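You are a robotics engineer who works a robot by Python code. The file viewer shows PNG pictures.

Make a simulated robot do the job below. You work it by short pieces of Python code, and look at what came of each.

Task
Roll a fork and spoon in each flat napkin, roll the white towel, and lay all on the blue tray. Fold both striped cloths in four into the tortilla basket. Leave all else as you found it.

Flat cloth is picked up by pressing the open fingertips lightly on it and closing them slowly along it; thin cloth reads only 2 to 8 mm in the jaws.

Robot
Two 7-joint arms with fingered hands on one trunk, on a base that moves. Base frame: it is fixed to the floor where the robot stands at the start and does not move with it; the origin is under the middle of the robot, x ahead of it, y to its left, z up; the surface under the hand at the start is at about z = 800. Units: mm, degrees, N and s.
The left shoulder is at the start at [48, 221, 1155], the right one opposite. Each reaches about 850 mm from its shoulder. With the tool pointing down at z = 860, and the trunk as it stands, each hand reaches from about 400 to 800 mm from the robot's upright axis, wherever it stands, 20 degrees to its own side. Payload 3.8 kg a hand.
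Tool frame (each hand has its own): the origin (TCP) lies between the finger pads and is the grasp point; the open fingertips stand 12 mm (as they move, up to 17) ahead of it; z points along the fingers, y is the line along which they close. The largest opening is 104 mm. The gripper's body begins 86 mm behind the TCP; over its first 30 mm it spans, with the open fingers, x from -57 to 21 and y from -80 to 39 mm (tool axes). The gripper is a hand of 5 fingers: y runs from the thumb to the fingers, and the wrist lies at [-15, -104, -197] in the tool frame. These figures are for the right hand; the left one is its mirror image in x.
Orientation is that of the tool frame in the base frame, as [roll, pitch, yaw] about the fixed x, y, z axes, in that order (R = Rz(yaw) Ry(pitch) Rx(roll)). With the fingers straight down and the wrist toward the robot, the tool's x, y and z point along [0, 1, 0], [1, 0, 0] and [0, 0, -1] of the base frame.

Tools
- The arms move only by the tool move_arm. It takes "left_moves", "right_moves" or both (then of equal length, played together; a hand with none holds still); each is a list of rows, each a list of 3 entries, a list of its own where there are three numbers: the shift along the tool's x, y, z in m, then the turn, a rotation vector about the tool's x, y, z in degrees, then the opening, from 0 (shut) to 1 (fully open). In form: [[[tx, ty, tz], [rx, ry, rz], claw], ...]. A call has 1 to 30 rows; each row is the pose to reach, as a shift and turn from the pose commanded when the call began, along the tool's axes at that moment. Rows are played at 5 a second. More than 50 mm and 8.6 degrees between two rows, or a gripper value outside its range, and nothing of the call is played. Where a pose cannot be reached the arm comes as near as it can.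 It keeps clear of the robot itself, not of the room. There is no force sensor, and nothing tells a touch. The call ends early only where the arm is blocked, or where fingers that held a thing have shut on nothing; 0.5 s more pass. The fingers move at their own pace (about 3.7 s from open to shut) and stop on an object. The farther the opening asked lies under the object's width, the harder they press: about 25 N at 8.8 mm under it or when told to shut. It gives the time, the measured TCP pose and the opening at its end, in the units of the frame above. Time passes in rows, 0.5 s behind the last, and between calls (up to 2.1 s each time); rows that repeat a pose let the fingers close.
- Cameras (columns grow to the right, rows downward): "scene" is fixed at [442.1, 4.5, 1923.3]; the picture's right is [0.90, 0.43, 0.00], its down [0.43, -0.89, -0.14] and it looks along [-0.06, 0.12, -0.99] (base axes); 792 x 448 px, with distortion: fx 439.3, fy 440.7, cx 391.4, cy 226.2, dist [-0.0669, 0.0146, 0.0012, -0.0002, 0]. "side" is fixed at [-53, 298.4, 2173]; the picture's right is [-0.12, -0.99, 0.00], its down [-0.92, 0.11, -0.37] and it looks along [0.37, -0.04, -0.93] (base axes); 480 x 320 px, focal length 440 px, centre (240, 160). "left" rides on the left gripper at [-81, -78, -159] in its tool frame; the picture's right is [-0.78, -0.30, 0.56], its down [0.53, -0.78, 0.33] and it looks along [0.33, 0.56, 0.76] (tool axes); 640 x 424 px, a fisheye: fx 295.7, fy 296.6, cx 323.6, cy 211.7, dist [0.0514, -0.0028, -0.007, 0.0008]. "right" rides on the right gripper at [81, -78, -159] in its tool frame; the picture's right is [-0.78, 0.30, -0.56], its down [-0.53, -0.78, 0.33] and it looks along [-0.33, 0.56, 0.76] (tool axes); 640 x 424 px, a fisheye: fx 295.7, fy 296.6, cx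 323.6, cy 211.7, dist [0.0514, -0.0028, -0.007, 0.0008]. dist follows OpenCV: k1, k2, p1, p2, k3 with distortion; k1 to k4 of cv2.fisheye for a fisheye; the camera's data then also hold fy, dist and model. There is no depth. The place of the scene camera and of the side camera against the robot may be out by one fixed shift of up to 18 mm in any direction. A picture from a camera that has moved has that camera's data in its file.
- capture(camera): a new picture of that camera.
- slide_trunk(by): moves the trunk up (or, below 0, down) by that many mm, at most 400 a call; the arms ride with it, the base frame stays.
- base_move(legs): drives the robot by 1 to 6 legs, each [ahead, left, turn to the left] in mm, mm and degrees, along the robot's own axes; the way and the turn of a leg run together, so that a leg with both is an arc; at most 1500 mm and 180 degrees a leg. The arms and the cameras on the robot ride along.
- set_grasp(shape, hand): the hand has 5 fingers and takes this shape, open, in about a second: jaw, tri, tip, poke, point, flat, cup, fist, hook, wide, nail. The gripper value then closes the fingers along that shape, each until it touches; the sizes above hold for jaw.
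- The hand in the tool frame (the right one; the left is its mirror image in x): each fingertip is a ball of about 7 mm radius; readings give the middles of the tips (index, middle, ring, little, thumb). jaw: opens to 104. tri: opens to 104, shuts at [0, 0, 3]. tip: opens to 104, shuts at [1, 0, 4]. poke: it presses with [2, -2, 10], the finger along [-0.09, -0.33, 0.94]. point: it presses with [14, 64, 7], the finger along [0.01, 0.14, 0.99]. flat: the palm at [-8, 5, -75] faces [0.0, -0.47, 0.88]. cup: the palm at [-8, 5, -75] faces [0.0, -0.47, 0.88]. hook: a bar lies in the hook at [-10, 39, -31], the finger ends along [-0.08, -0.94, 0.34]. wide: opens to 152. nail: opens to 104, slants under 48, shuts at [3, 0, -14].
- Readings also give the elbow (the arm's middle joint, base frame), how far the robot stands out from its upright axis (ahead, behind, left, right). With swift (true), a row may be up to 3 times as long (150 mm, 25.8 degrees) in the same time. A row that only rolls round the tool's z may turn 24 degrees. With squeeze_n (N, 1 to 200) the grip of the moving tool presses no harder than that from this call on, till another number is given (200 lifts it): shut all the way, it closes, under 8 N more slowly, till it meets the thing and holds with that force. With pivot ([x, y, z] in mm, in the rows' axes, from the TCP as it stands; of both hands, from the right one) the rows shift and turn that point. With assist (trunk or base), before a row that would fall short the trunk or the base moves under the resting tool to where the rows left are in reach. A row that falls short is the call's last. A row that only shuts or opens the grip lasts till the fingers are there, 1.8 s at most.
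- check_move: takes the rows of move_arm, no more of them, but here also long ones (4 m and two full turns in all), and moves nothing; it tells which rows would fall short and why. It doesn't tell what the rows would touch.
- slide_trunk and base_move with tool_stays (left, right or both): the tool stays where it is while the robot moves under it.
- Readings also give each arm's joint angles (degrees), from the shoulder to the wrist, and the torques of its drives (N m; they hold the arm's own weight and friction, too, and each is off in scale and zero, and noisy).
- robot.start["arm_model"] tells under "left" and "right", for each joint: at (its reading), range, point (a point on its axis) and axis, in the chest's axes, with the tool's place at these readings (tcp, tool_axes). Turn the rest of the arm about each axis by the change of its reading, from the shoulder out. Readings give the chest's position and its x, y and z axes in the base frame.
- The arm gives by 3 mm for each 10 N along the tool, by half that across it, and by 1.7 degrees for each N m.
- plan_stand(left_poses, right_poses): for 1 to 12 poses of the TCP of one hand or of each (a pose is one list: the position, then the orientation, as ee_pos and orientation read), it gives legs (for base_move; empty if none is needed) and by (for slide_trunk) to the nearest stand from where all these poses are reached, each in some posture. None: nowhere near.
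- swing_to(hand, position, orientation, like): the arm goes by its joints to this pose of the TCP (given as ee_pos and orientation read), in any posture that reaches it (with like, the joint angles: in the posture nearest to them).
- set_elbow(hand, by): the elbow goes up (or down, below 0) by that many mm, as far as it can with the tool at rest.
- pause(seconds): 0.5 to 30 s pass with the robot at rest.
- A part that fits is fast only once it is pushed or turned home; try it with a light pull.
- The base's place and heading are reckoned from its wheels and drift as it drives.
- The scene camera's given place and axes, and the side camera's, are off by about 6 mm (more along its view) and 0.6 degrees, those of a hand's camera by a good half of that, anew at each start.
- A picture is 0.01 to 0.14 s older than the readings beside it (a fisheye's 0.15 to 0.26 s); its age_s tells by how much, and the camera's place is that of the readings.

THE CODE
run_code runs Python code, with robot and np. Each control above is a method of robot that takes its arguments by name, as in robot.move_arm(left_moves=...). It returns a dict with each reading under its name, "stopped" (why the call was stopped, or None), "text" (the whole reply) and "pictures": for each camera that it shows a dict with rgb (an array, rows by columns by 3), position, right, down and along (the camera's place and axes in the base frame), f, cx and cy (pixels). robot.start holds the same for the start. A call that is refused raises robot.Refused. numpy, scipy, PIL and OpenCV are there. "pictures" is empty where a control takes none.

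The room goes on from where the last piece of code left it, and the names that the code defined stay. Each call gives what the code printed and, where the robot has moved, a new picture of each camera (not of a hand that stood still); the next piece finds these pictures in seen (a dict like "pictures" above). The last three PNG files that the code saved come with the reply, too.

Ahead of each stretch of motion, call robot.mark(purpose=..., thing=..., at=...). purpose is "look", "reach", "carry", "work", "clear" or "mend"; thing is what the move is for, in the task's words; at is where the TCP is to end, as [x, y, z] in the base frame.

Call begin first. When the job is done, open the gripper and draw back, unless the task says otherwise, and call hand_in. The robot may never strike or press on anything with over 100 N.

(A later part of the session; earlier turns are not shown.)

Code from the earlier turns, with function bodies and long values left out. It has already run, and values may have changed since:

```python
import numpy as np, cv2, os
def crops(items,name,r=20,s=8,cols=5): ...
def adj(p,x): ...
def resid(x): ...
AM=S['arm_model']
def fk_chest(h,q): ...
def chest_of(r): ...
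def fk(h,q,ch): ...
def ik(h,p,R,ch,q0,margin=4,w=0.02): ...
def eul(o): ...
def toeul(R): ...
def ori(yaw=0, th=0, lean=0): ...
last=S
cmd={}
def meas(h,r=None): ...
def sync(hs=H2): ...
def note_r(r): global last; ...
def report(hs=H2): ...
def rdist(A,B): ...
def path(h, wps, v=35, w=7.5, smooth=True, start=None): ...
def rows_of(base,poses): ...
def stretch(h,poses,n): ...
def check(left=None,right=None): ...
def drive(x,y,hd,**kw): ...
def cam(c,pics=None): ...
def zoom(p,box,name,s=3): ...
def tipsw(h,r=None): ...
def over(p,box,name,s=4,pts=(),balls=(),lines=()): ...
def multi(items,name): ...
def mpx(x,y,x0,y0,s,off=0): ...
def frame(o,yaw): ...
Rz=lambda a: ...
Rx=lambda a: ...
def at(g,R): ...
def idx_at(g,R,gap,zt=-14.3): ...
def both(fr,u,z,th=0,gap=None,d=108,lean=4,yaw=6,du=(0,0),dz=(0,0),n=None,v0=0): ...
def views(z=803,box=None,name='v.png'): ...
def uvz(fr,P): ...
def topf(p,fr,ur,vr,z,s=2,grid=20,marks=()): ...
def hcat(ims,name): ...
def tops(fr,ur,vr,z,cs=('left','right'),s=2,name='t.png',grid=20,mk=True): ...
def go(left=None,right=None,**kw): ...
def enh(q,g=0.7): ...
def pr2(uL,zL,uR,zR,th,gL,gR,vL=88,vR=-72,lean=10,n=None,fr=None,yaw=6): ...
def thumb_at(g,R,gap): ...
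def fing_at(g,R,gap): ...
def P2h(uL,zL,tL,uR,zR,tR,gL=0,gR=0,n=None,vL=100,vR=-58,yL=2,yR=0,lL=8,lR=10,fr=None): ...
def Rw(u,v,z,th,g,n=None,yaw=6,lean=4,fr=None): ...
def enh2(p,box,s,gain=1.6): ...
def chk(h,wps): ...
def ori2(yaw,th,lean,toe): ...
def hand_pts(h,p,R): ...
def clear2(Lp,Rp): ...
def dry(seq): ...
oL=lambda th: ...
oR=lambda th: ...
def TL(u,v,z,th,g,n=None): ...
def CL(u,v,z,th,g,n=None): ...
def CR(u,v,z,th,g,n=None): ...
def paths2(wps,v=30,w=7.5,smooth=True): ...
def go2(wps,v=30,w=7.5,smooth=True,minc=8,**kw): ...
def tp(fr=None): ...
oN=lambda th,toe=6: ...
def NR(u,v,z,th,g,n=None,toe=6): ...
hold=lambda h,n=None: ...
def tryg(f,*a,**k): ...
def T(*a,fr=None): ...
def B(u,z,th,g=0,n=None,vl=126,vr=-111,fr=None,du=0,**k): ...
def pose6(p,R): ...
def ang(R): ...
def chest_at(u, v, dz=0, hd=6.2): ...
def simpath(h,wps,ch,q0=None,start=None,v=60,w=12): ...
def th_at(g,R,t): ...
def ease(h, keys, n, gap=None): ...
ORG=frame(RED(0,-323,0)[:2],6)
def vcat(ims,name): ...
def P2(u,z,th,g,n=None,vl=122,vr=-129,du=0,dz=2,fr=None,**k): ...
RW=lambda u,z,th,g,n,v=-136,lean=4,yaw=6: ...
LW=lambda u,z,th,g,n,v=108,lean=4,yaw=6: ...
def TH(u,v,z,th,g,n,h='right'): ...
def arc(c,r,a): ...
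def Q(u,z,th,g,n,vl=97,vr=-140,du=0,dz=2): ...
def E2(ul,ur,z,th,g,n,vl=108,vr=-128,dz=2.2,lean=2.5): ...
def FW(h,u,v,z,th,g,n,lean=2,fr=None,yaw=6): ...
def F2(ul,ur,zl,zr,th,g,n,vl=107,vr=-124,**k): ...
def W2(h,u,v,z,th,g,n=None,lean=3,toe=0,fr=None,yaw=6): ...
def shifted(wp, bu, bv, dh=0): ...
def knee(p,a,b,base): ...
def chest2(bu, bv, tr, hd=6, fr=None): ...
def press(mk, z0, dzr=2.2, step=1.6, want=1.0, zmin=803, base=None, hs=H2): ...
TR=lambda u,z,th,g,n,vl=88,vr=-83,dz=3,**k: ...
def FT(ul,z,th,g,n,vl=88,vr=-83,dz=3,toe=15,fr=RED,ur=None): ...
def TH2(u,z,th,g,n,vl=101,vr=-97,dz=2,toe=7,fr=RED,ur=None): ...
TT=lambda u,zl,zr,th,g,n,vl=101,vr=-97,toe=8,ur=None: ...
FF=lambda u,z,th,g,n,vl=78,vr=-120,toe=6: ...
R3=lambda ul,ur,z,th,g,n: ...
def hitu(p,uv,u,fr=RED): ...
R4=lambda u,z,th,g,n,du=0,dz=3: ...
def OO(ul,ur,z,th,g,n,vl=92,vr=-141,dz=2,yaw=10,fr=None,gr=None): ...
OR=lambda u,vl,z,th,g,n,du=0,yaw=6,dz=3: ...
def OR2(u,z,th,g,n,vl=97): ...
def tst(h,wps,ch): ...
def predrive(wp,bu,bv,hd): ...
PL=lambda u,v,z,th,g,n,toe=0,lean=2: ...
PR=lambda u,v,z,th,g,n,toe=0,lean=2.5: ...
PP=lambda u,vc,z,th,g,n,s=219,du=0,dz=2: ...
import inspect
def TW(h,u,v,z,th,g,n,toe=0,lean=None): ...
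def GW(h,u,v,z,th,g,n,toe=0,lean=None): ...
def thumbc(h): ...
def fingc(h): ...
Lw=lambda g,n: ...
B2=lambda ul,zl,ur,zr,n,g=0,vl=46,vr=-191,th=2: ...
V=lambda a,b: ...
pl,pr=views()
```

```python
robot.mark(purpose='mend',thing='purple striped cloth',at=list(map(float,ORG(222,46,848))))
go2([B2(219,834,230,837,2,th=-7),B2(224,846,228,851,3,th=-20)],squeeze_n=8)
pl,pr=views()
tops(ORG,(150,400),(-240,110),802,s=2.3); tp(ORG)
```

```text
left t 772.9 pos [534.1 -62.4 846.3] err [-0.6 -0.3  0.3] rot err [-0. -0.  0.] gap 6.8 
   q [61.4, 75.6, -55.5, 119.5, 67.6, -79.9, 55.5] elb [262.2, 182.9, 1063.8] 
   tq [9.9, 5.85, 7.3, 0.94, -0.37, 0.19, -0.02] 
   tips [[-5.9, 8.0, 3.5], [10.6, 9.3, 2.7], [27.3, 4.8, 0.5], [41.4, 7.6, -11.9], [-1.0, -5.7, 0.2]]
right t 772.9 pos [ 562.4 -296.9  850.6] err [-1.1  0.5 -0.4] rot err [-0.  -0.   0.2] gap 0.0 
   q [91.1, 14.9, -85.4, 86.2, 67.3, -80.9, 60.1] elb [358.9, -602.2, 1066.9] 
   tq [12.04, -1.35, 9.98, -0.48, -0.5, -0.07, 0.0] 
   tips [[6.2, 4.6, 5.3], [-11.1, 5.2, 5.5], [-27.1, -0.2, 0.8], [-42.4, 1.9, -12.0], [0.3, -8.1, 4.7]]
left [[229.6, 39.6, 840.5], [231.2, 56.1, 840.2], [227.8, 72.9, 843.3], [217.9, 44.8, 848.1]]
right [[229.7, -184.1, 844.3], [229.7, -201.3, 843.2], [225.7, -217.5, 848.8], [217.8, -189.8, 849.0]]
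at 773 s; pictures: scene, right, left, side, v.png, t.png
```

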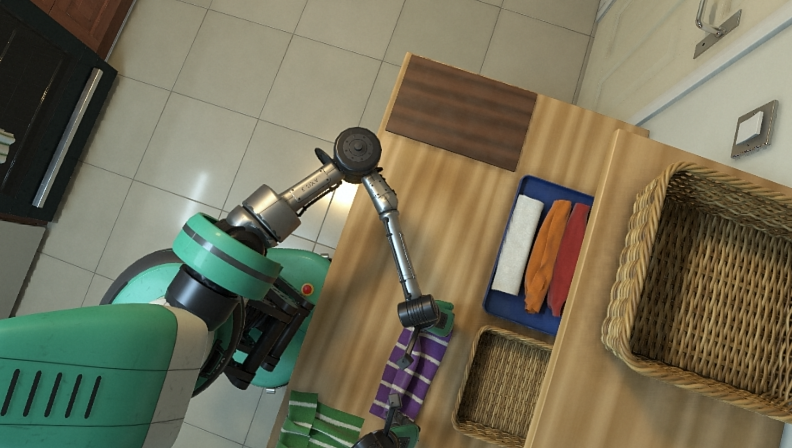

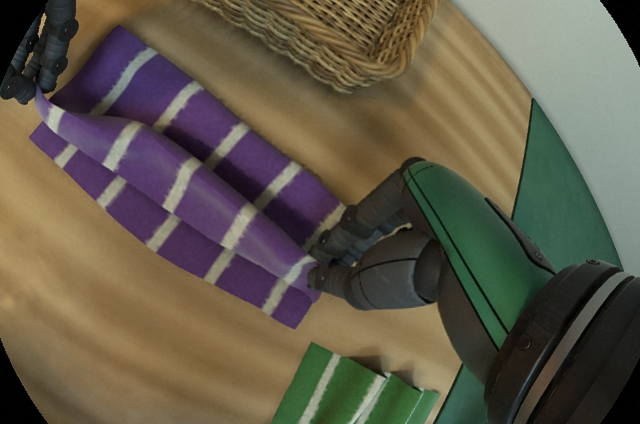

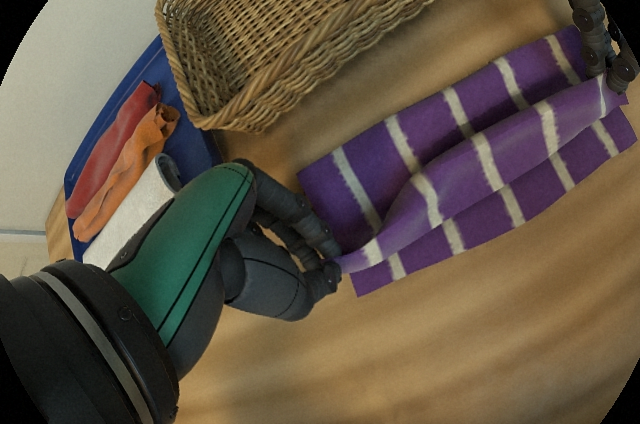

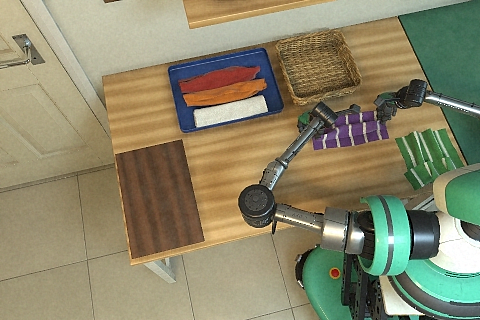

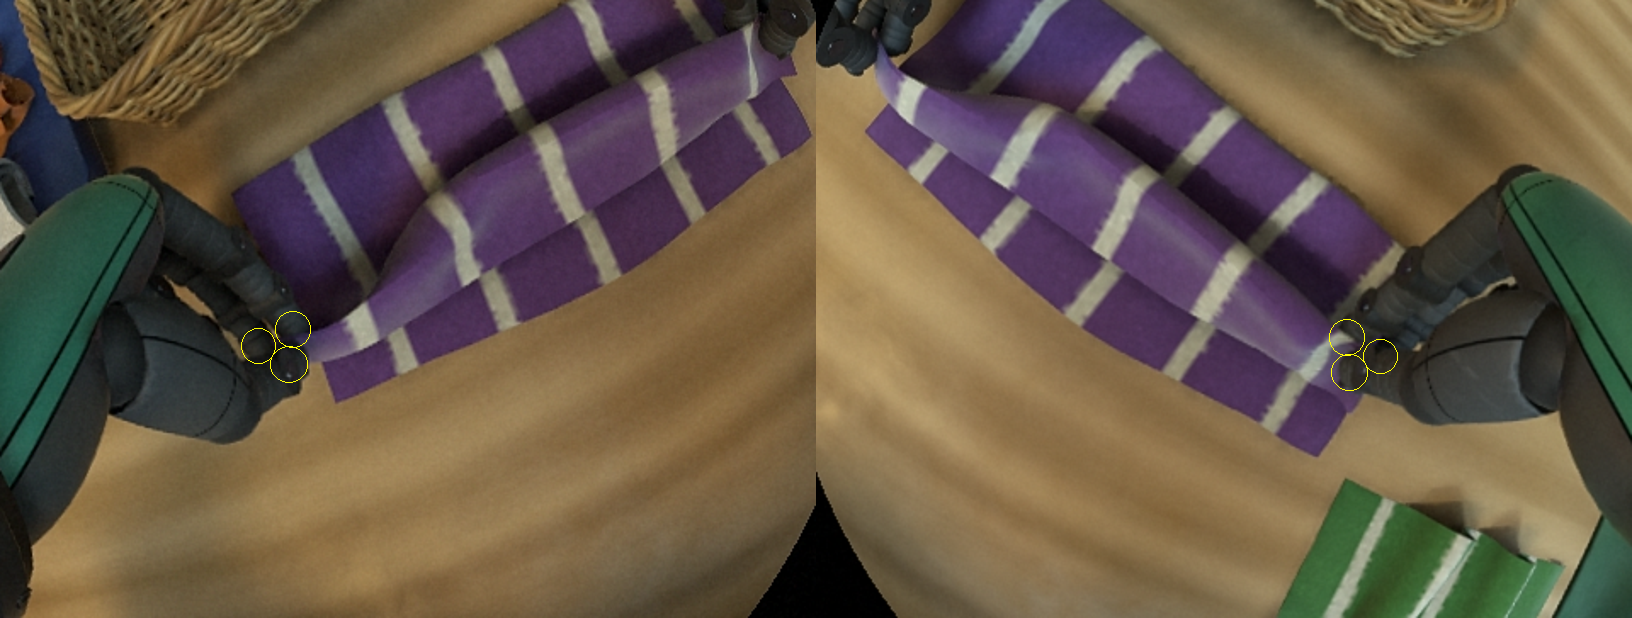

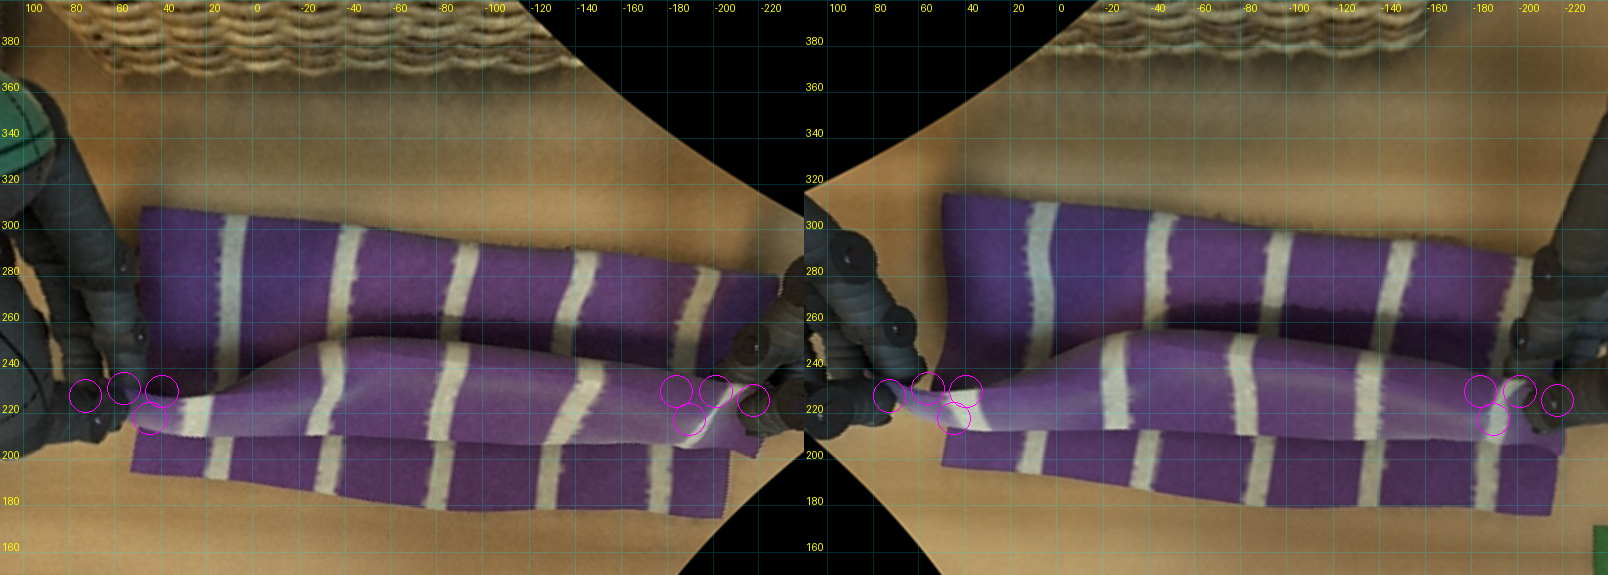

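```python
def chk2(wps):
    A,B=paths2(wps); n=len(A); idx=sorted(set(np.linspace(0,n-1,min(n,30)).round().astype(int)))
    r=robot.check_move(left_moves=rows_of(cmd['left'],[A[i] for i in idx]),right_moves=rows_of(cmd['right'],[B[i] for i in idx]))
    print(n,'rows; clear',round(min(clear2(a,b) for a,b in zip(A,B))),r['text'][:700])
C2=lambda u,z,th,g,n,vl=72,vr=-165,du=0,dz=2,toe=0:[PL(u+du,vl,z,th,g,n,toe=toe),PR(u-du,vr,z+dz,th,g,n,toe=toe)]
chk2([C2(270,960,-8,0,4,60,-177),C2(342,1062,0,0,4),C2(330,1040,0,0,2),C2(135,835,-20,0,10),C2(135,818,-20,0,2),C2(135,818,-20,35,4),C2(200,835,-5,45,3,66,-160),C2(228,809,2,45,3,66,-160),C2(228,809,2,0,3,66,-160),C2(320,950,15,0,6,66,-160),C2(215,820,22,0,6,66,-160)])
```

```text
49 rows; clear 19 every row is in reach
left fingertips at the last pose, as now bent (base frame): [[533.0, -48.0, 820.0], [532.0, -31.0, 820.0], [526.0, -16.0, 821.0], [523.0, 0.0, 832.0], [519.0, -44.0, 817.0]]
right fingertips at the last pose, as now bent (base frame): [[552.0, -261.0, 819.0], [554.0, -278.0, 818.0], [549.0, -296.0, 821.0], [548.0, -311.0, 832.0], [541.0, -268.0, 815.0]]
at 773 s; pictures: scene, side
```

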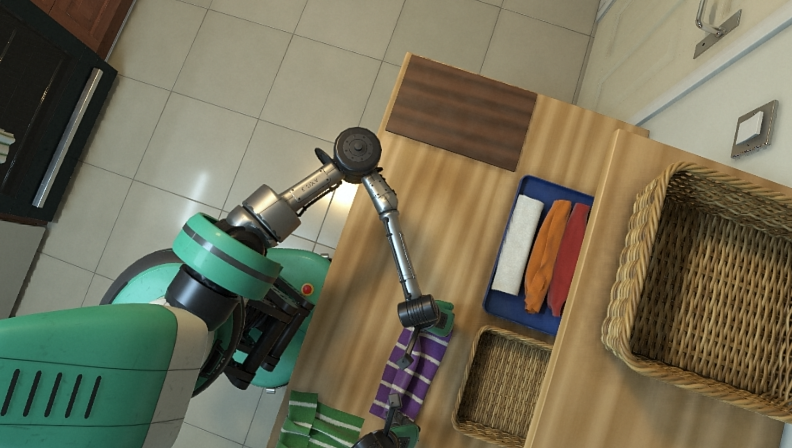

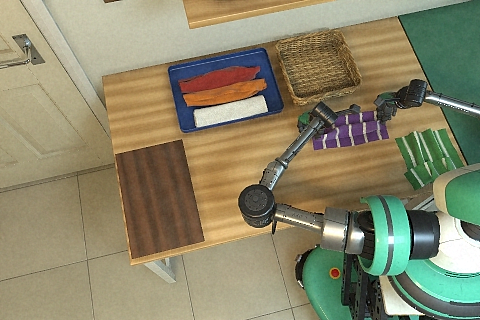

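```python
robot.mark(purpose='mend',thing='purple striped cloth',at=list(map(float,ORG(122,74,824))))
go2([C2(265,950,-10,0,4,58,-179),C2(334,1066,0,0,5,74,-163),C2(330,1056,0,0,2,74,-163),C2(316,1038,-1,0,1,74,-163),C2(140,852,-18,0,11,74,-163),C2(122,824,-20,0,3,74,-163)],squeeze_n=8)
pl,pr=views()
tops(ORG,(70,390),(-220,120),802,s=2.3); tp(ORG)
```

```text
left t 778.6 pos [429.1 -45.7 823.8] err [-1.3 -0.8 -0.2] rot err [-0.1  0.1  0. ] gap 6.8 
   q [53.8, 96.9, -59.8, 139.9, 66.1, -66.0, 64.1] elb [184.0, 210.0, 1128.9] 
   tq [5.86, 6.26, 6.26, 0.38, -0.4, 0.01, 0.03] 
   tips [[-5.9, 8.0, 3.5], [10.6, 9.3, 2.7], [27.3, 4.8, 0.5], [41.4, 7.6, -11.9], [-1.0, -5.7, 0.2]]
right t 778.6 pos [ 454.4 -281.1  825.6] err [-0.7 -0.5 -0.4] rot err [-0.1  0.1 -0. ] gap 0.0 
   q [87.6, 20.1, -89.2, 109.0, 61.5, -84.6, 78.0] elb [347.0, -627.0, 1050.0] 
   tq [10.44, -1.12, 10.4, -0.03, -0.47, -0.16, -0.01] 
   tips [[6.2, 4.6, 5.3], [-11.1, 5.2, 5.5], [-27.1, -0.2, 0.8], [-42.4, 1.9, -12.0], [0.3, -8.1, 4.7]]
left [[126.9, 67.2, 818.0], [128.5, 83.7, 817.7], [125.1, 100.5, 820.7], [115.2, 72.4, 825.6]]
right [[123.9, -157.1, 819.3], [123.9, -174.3, 818.2], [119.9, -190.5, 823.8], [112.0, -162.8, 824.0]]
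at 779 s; pictures: scene, right, left, side, v.png, t.png
```

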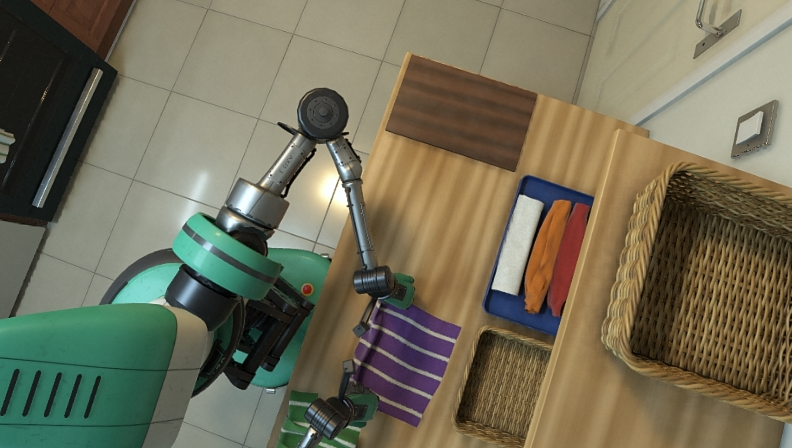

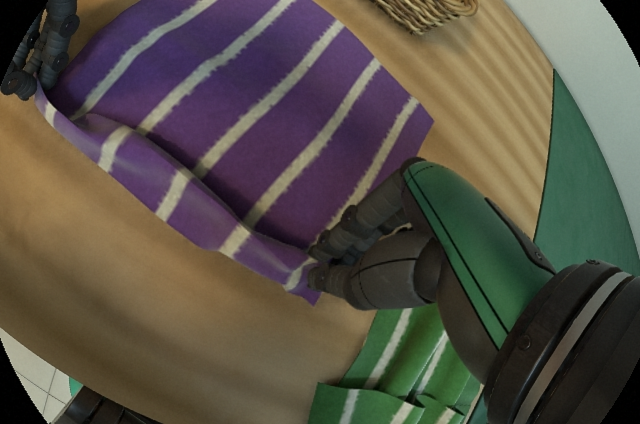

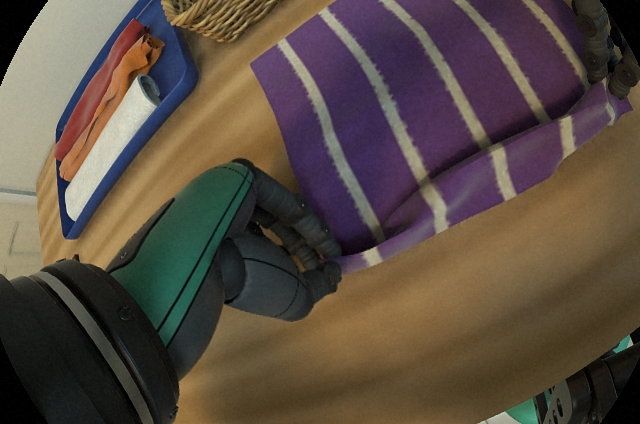

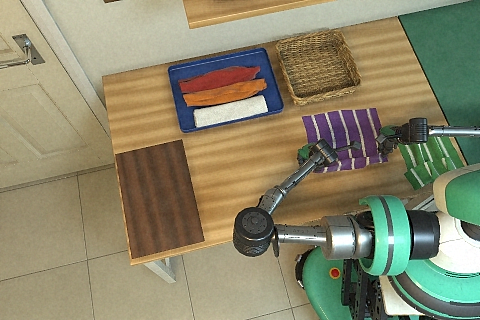

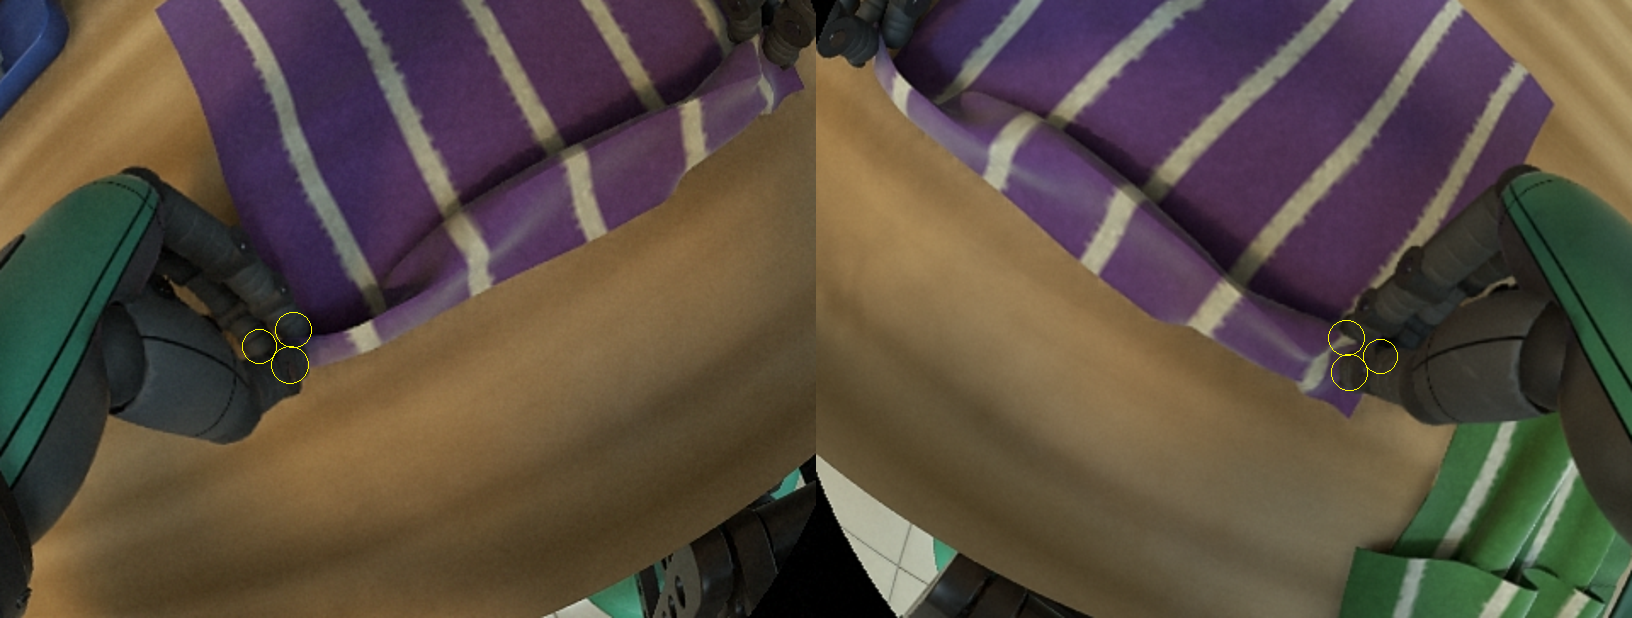

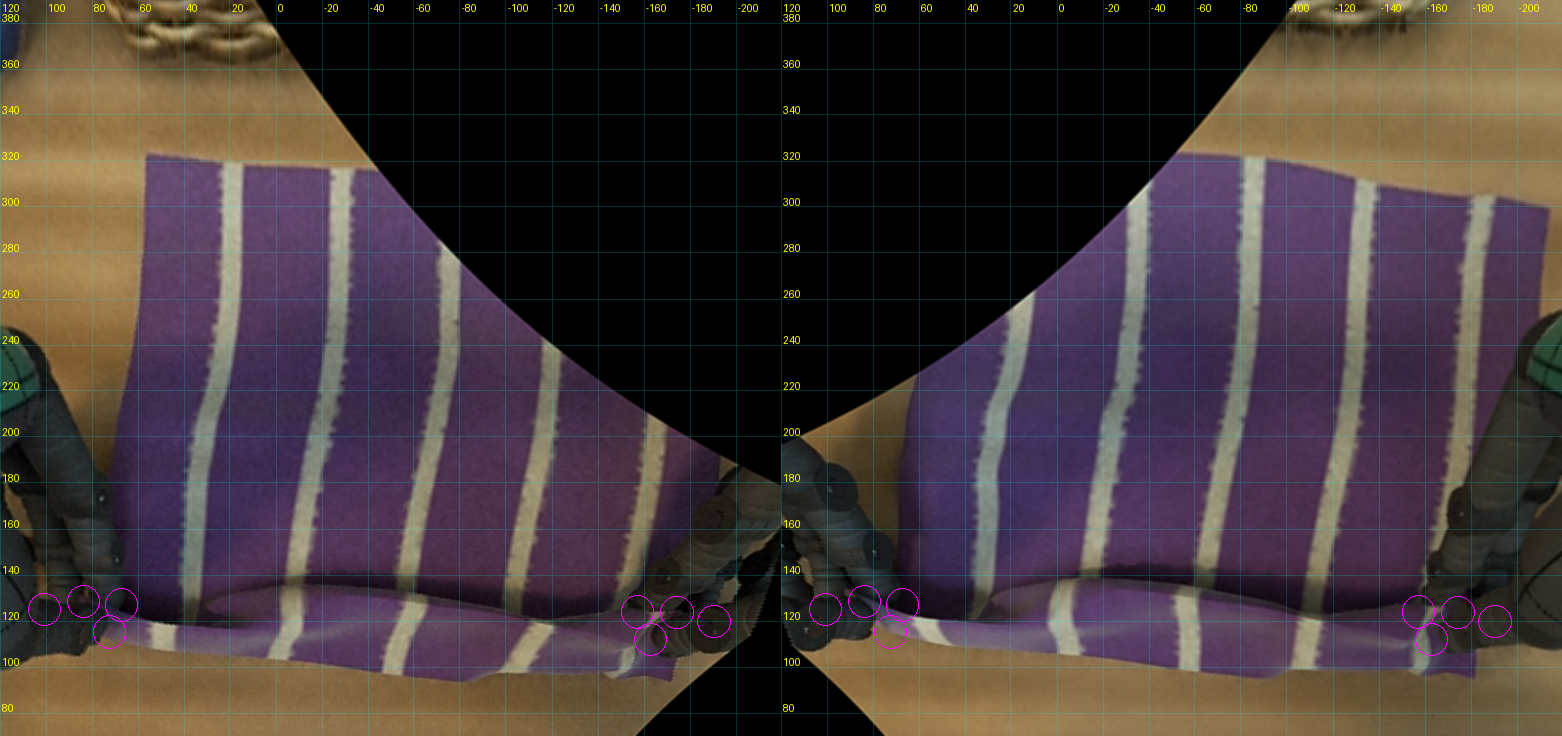

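```python
print(AM['left']['range'])
M2=lambda ul,ur,z,th,g,n,vl=50,vr=-178,dz=2.2,yaw=0:[W2('left',ul,vl,z,th,g,n,lean=2,yaw=yaw),W2('right',ur,vr,z+dz,th,g,n,lean=2.5,yaw=yaw)]
chk2([C2(120,822,-20,40,6,74,-163),C2(150,845,-14,45,2,66,-168),M2(195,173,830,2,45,3),M2(195,173,809,2,45,3)])
ch=chest2() if len(inspect.signature(chest2).parameters)==0 else None
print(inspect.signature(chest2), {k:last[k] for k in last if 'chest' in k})
```

```text
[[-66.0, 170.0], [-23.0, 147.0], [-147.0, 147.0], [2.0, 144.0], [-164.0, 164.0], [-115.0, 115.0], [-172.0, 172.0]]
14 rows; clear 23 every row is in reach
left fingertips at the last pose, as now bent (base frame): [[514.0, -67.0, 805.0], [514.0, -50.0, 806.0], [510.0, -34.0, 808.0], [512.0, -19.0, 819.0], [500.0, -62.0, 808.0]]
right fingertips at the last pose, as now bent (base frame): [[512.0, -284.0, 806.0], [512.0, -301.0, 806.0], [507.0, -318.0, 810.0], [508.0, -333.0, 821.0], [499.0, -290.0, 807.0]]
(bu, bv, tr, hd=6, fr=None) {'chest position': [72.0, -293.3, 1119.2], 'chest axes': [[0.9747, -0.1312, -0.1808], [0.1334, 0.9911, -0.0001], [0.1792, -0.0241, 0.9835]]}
at 779 s; pictures: scene, side
```

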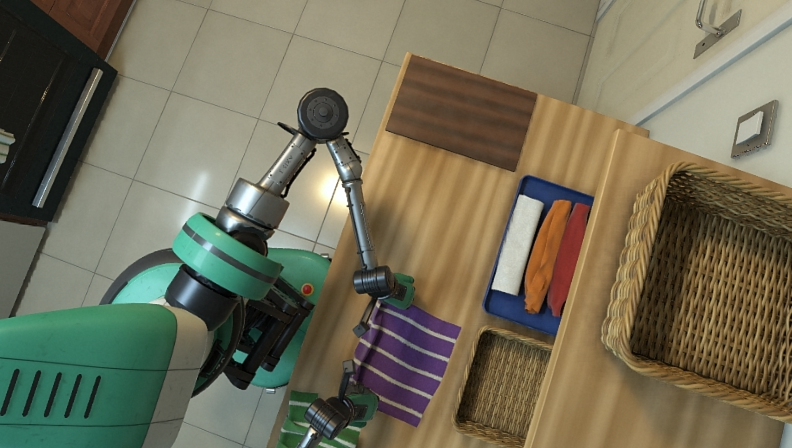

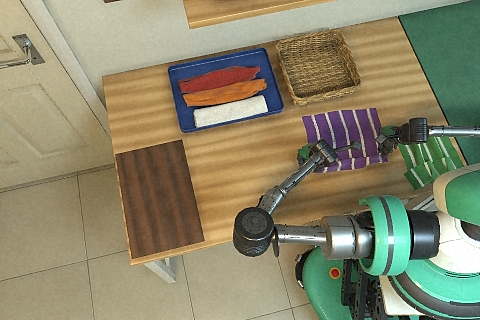

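```python
robot.mark(purpose='reach',thing='purple striped cloth',at=list(map(float,ORG(195,50,832))))
go2([C2(118,824,-20,20,3,74,-163),C2(120,828,-20,36,3,74,-163),C2(150,848,-13,45,2,66,-168),M2(195,173,833,2,45,3)],squeeze_n=4)
pl,pr=views()
tops(ORG,(60,380),(-230,110),802,s=2.3); tp(ORG)
```

```text
left t 782.0 pos [504.9 -61.7 832.6] err [-0.6 -0.6 -0.4] rot err [ 0.2  0.  -0.1] gap 44.5 
   q [51.7, 93.3, -60.8, 140.0, 38.7, -56.7, 73.1] elb [195.8, 209.0, 1114.1] 
   tq [6.5, 7.35, 6.21, 0.84, -0.64, 0.21, -0.01] 
   tips [[-5.9, 30.5, 3.6], [11.3, 28.8, 4.3], [27.4, 30.1, 0.0], [42.8, 32.8, -11.3], [0.1, -30.0, 2.7]]
right t 782.0 pos [ 506.8 -290.2  834.5] err [-0.6 -0.  -0.7] rot err [0.  0.  0.1] gap 44.5 
   q [89.4, 22.5, -94.7, 115.3, 37.8, -82.7, 90.6] elb [344.0, -638.0, 1054.8] 
   tq [9.54, -1.15, 9.9, -0.33, -0.92, -0.28, 0.03] 
   tips [[5.5, 29.9, 3.8], [-11.2, 30.3, 4.2], [-26.8, 29.5, -0.5], [-42.9, 31.4, -12.2], [-0.1, -31.0, 3.3]]
left [[224.2, 40.2, 830.3], [224.3, 57.5, 829.0], [227.2, 73.5, 832.8], [164.7, 52.7, 828.9]]
right [[202.8, -175.4, 832.0], [201.5, -192.0, 830.9], [199.0, -207.6, 834.9], [141.7, -174.8, 830.1]]
at 782 s; pictures: scene, right, left, side, v.png, t.png
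```

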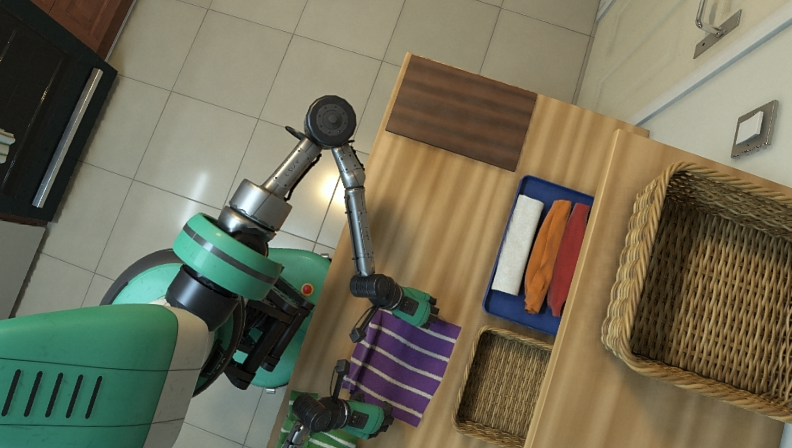

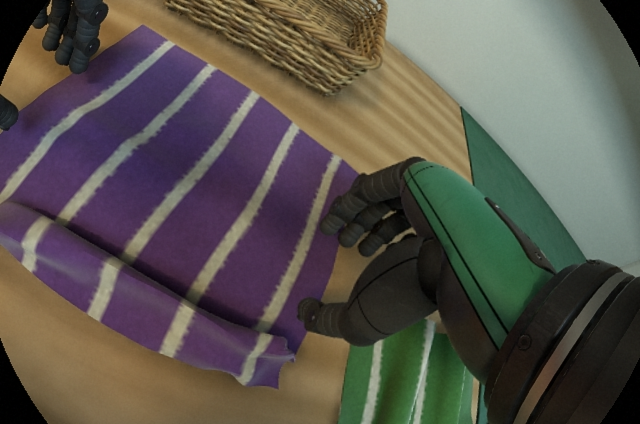

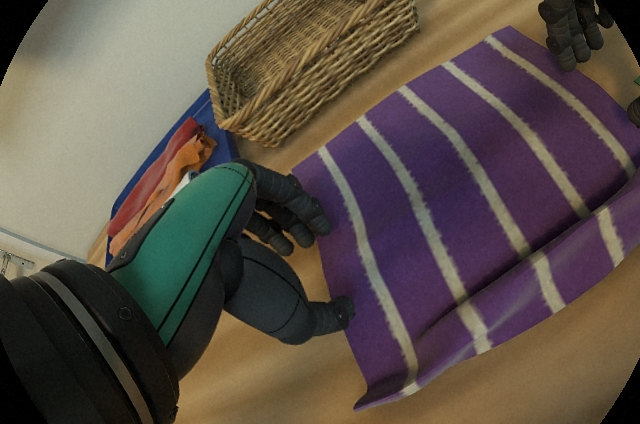

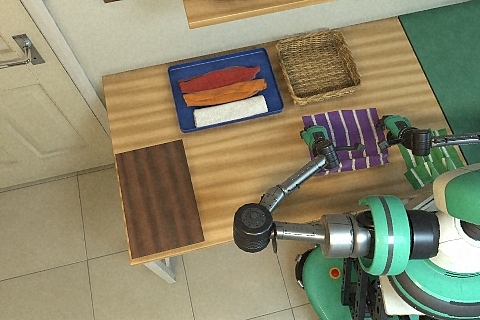

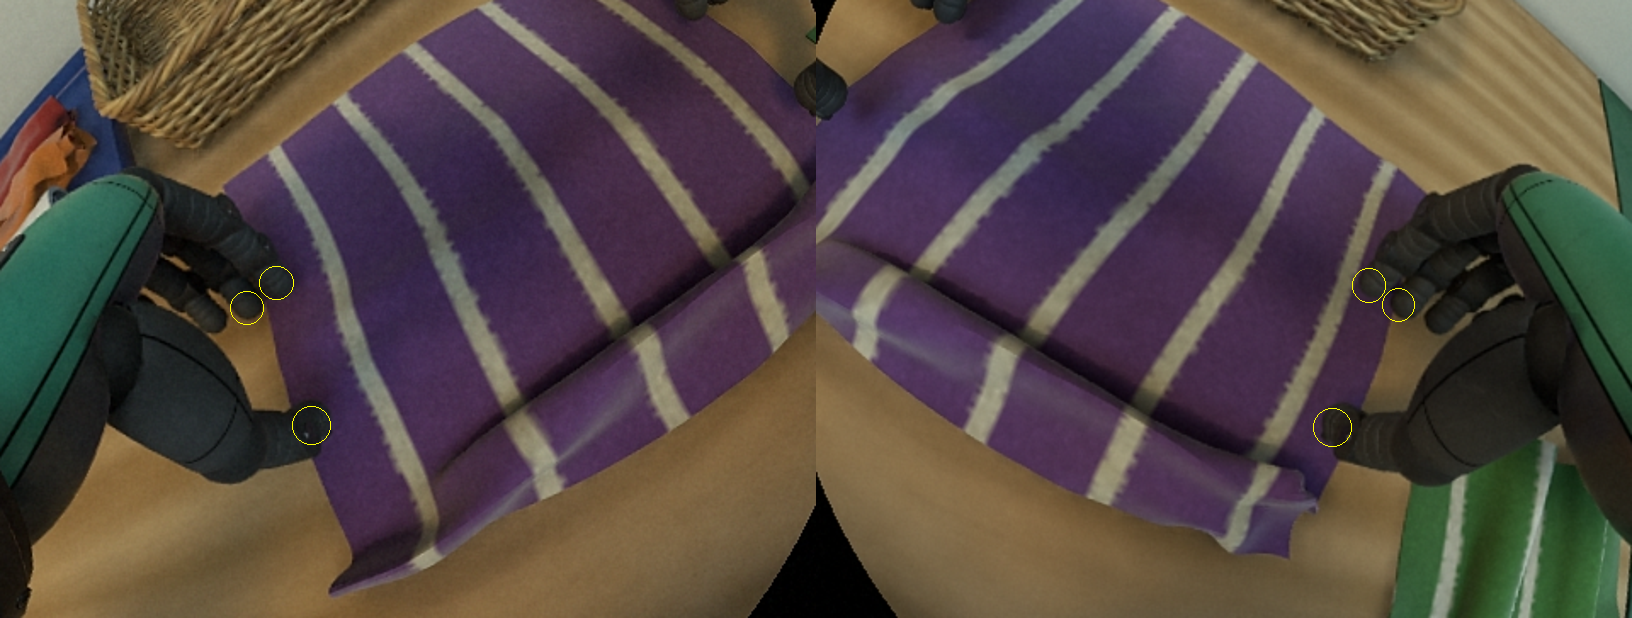

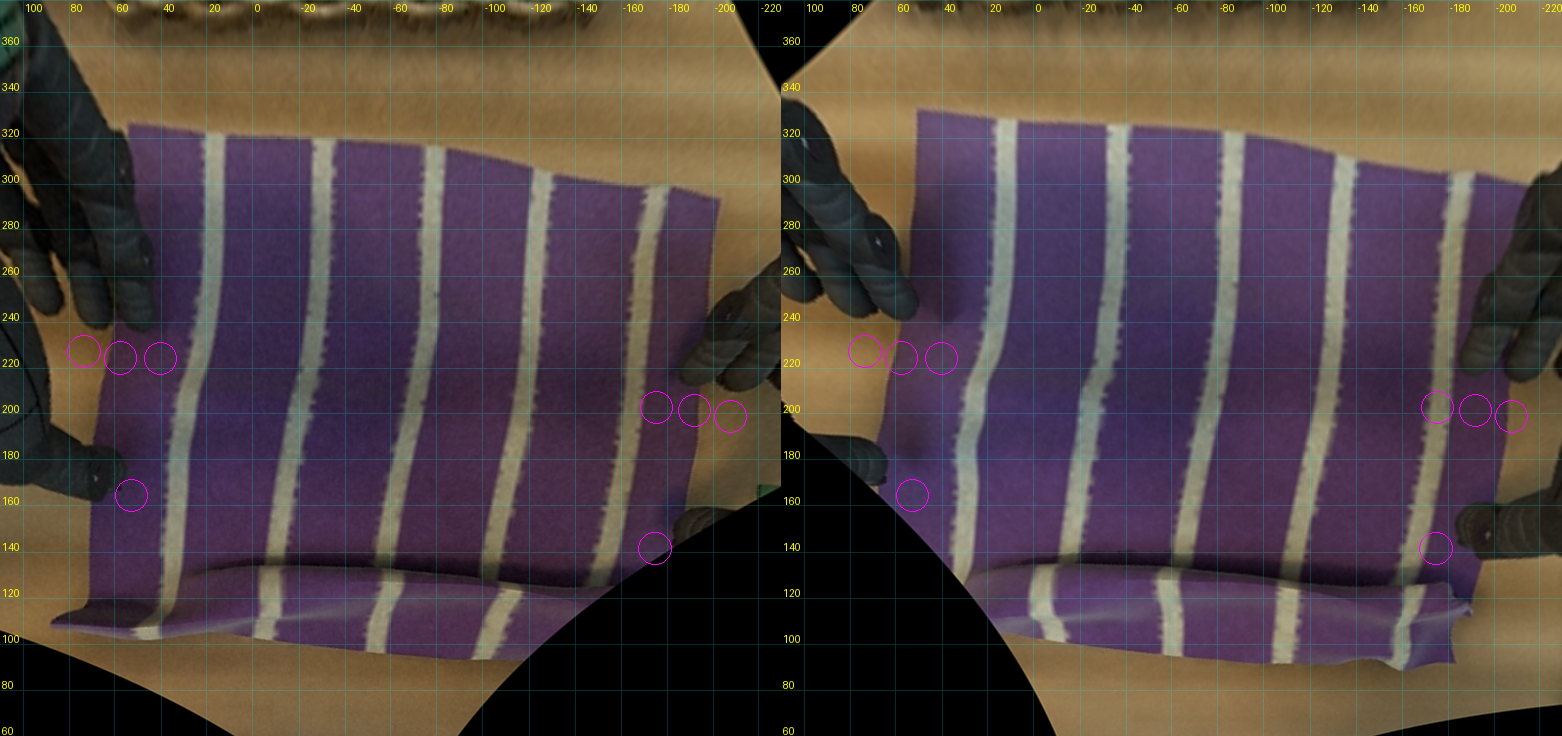

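```python
robot.mark(purpose='work',thing='purple striped cloth',at=list(map(float,ORG(197,50,809))))
K=dict(vl=50,vr=-182)
go2([M2(197,176,814,1.5,45,2,**K),M2(197,176,809.2,1.5,45,2,**K),M2(197,176,809.2,1.5,0,8,**K)],squeeze_n=4,quiet=True)
report()
robot.mark(purpose='work',thing='purple striped cloth',at=list(map(float,ORG(290,60,955))))
go2([M2(197,176,809.2,1.5,0,3,**K),M2(197,176,813,1.5,0,1,**K),M2(215,200,880,4,0,4,vl=53,vr=-179,yaw=2),M2(290,290,958,12,0,6,vl=60,vr=-172,yaw=5)],squeeze_n=8)
pl,pr=views()
tp(ORG)
```

```text
left t 785.6 pos [506.4 -61.6 809.8] err [-1.1 -0.7  0.6] rot err [-0.  -0.1 -0.1] gap 25.5 
   q [49.5, 91.1, -62.7, 137.7, 34.6, -55.2, 74.6] elb [202.9, 206.9, 1103.9] 
   tq [6.06, 7.24, 5.36, 0.99, -0.49, 0.04, -0.06] 
   tips [[-6.3, 17.5, 3.9], [11.7, 18.4, 3.0], [28.1, 14.9, 0.3], [42.7, 16.9, -11.9], [0.7, -14.4, 1.7]]
right t 785.6 pos [ 510.2 -294.1  811.7] err [-0.6 -0.3  0.3] rot err [-0.3 -0.1  0.1] gap 22.4 
   q [88.2, 22.5, -97.1, 113.3, 36.0, -80.0, 90.9] elb [342.0, -638.0, 1049.0] 
   tq [9.57, -0.81, 9.54, -0.21, -0.77, -0.25, 0.02] 
   tips [[6.3, 16.6, 3.6], [-10.5, 19.2, 3.5], [-26.6, 15.3, -0.1], [-43.0, 15.7, -12.1], [1.4, -13.9, 1.5]]
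left t 789.0 pos [598.1 -40.7 958.4] err [-0.8  0.5  0.4] rot err [-0.   0.  -0.1] gap 9.5 
   q [61.5, 86.4, -46.9, 130.1, 49.7, -66.6, 63.1] elb [223.0, 202.1, 1102.1] 
   tq [8.12, 6.41, 7.13, -0.32, -0.84, 0.46, 0.01] 
   tips [[-4.9, 10.5, 2.8], [11.1, 10.1, 3.6], [27.8, 6.5, -0.1], [42.7, 9.1, -12.6], [-1.3, -5.1, 1.0]]
right t 789.0 pos [ 622.8 -271.6  960. ] err [-0.4  0.4 -0.2] rot err [-0.1  0.1  0.2] gap 0.0 
   q [99.9, 17.0, -86.3, 97.8, 44.5, -74.2, 73.8] elb [359.0, -612.9, 1111.0] 
   tq [11.31, 0.7, 10.53, -1.14, -0.93, -0.01, 0.03] 
   tips [[5.2, 3.2, 4.0], [-10.4, 2.1, 5.4], [-27.3, 0.8, 0.6], [-42.6, 0.9, -11.6], [0.2, -6.9, 5.2]]
left [[300.0, 55.4, 958.0], [300.2, 71.4, 956.6], [296.3, 88.3, 958.9], [284.4, 59.4, 956.4]]
right [[293.7, -166.3, 957.0], [292.8, -181.8, 954.7], [290.5, -198.9, 958.4], [284.0, -171.1, 953.5]]
at 789 s; pictures: scene, right, left, side, v.png
```

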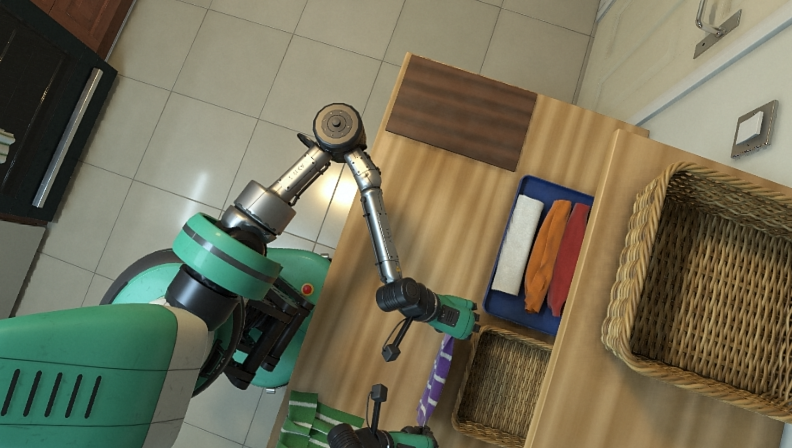

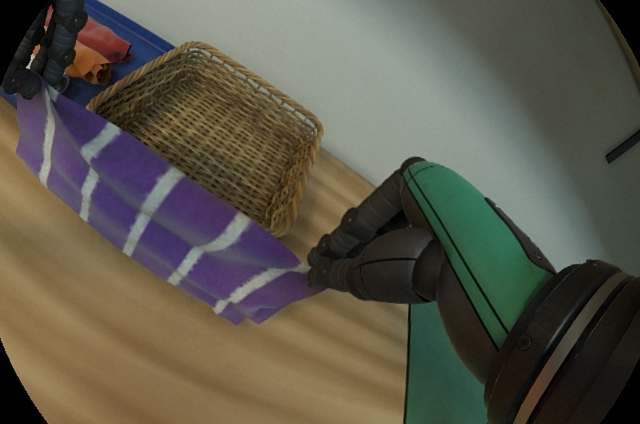

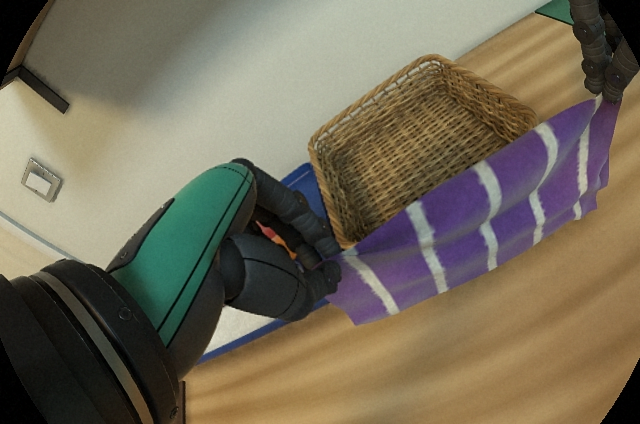

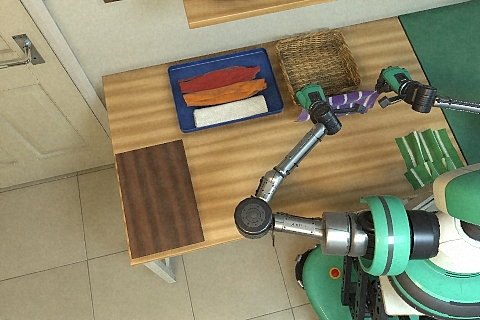

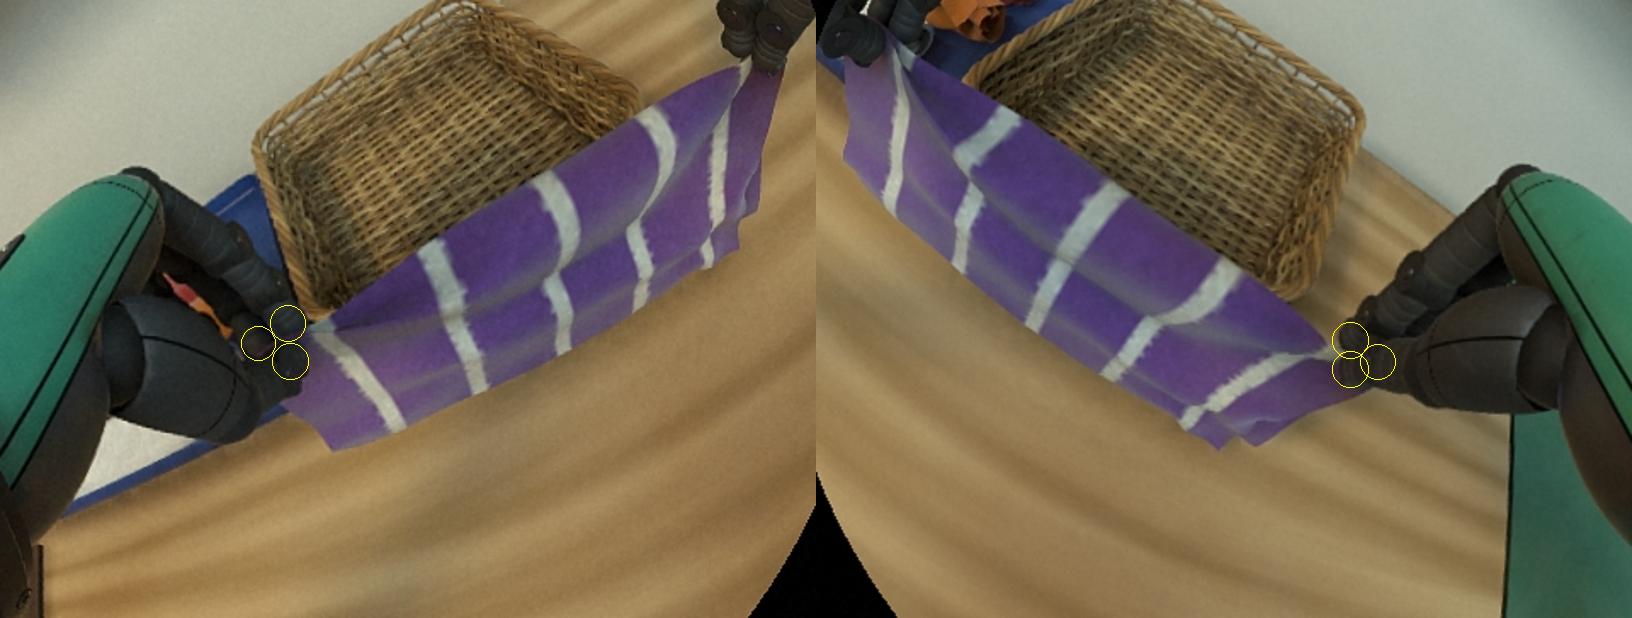

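```python
K=dict(vl=61,vr=-174,yaw=5)
robot.mark(purpose='work',thing='purple striped cloth',at=list(map(float,ORG(204,61,820))))
W=[M2(330,330,962,12,0,3,**K),M2(326,326,950,12,0,2,**K),M2(312,312,930,12,0,2,**K),M2(230,230,845,14,0,6,**K),M2(204,204,820,14,0,3,**K)]
chk2(W)
go2(W,squeeze_n=8)
pl,pr=views()
tops(ORG,(150,400),(-230,110),802,s=2.3); tp(ORG)
```

```text
16 rows; clear 27 every row is in reach
left fingertips at the last pose, as now bent (base frame): [[524.0, -53.0, 820.0], [523.0, -37.0, 819.0], [517.0, -21.0, 821.0], [515.0, -5.0, 832.0], [508.0, -51.0, 818.0]]
right fingertips at the last pose, as now bent (base frame): [[540.0, -277.0, 819.0], [541.0, -294.0, 817.0], [540.0, -310.0, 821.0], [539.0, -327.0, 832.0], [532.0, -283.0, 815.0]]
left t 793.0 pos [513.  -49.3 820.1] err [-0.3 -0.1  0.1] rot err [ 0.1  0.  -0.1] gap 9.5 
   q [42.2, 94.8, -62.5, 142.6, 10.5, -56.8, 94.2] elb [192.0, 209.1, 1116.9] 
   tq [5.68, 7.36, 5.46, 1.55, -0.92, -0.31, 0.0] 
   tips [[-4.9, 10.5, 2.8], [11.1, 10.1, 3.6], [27.8, 6.5, -0.1], [42.7, 9.1, -12.6], [-1.3, -5.1, 1.0]]
right t 793.0 pos [ 537.  -283.5  822.2] err [-0.8 -0.5  0. ] rot err [-0.3  0.1  0.1] gap 0.0 
   q [87.2, 22.9, -99.4, 114.3, 21.1, -76.1, 91.7] elb [338.9, -639.9, 1041.9] 
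   tq [10.12, -1.42, 9.83, -0.26, -0.87, -0.29, -0.05] 
   tips [[5.2, 3.2, 4.0], [-10.4, 2.1, 5.4], [-27.3, 0.8, 0.6], [-42.6, 0.9, -11.6], [0.2, -6.9, 5.2]]
left [[214.5, 55.8, 820.1], [214.7, 71.7, 818.7], [210.8, 88.6, 820.9], [199.0, 59.7, 817.9]]
right [[207.2, -169.2, 819.3], [206.4, -184.7, 817.1], [203.9, -201.7, 820.8], [197.7, -174.0, 815.5]]
at 793 s; pictures: scene, right, left, side, v.png, t.png
```

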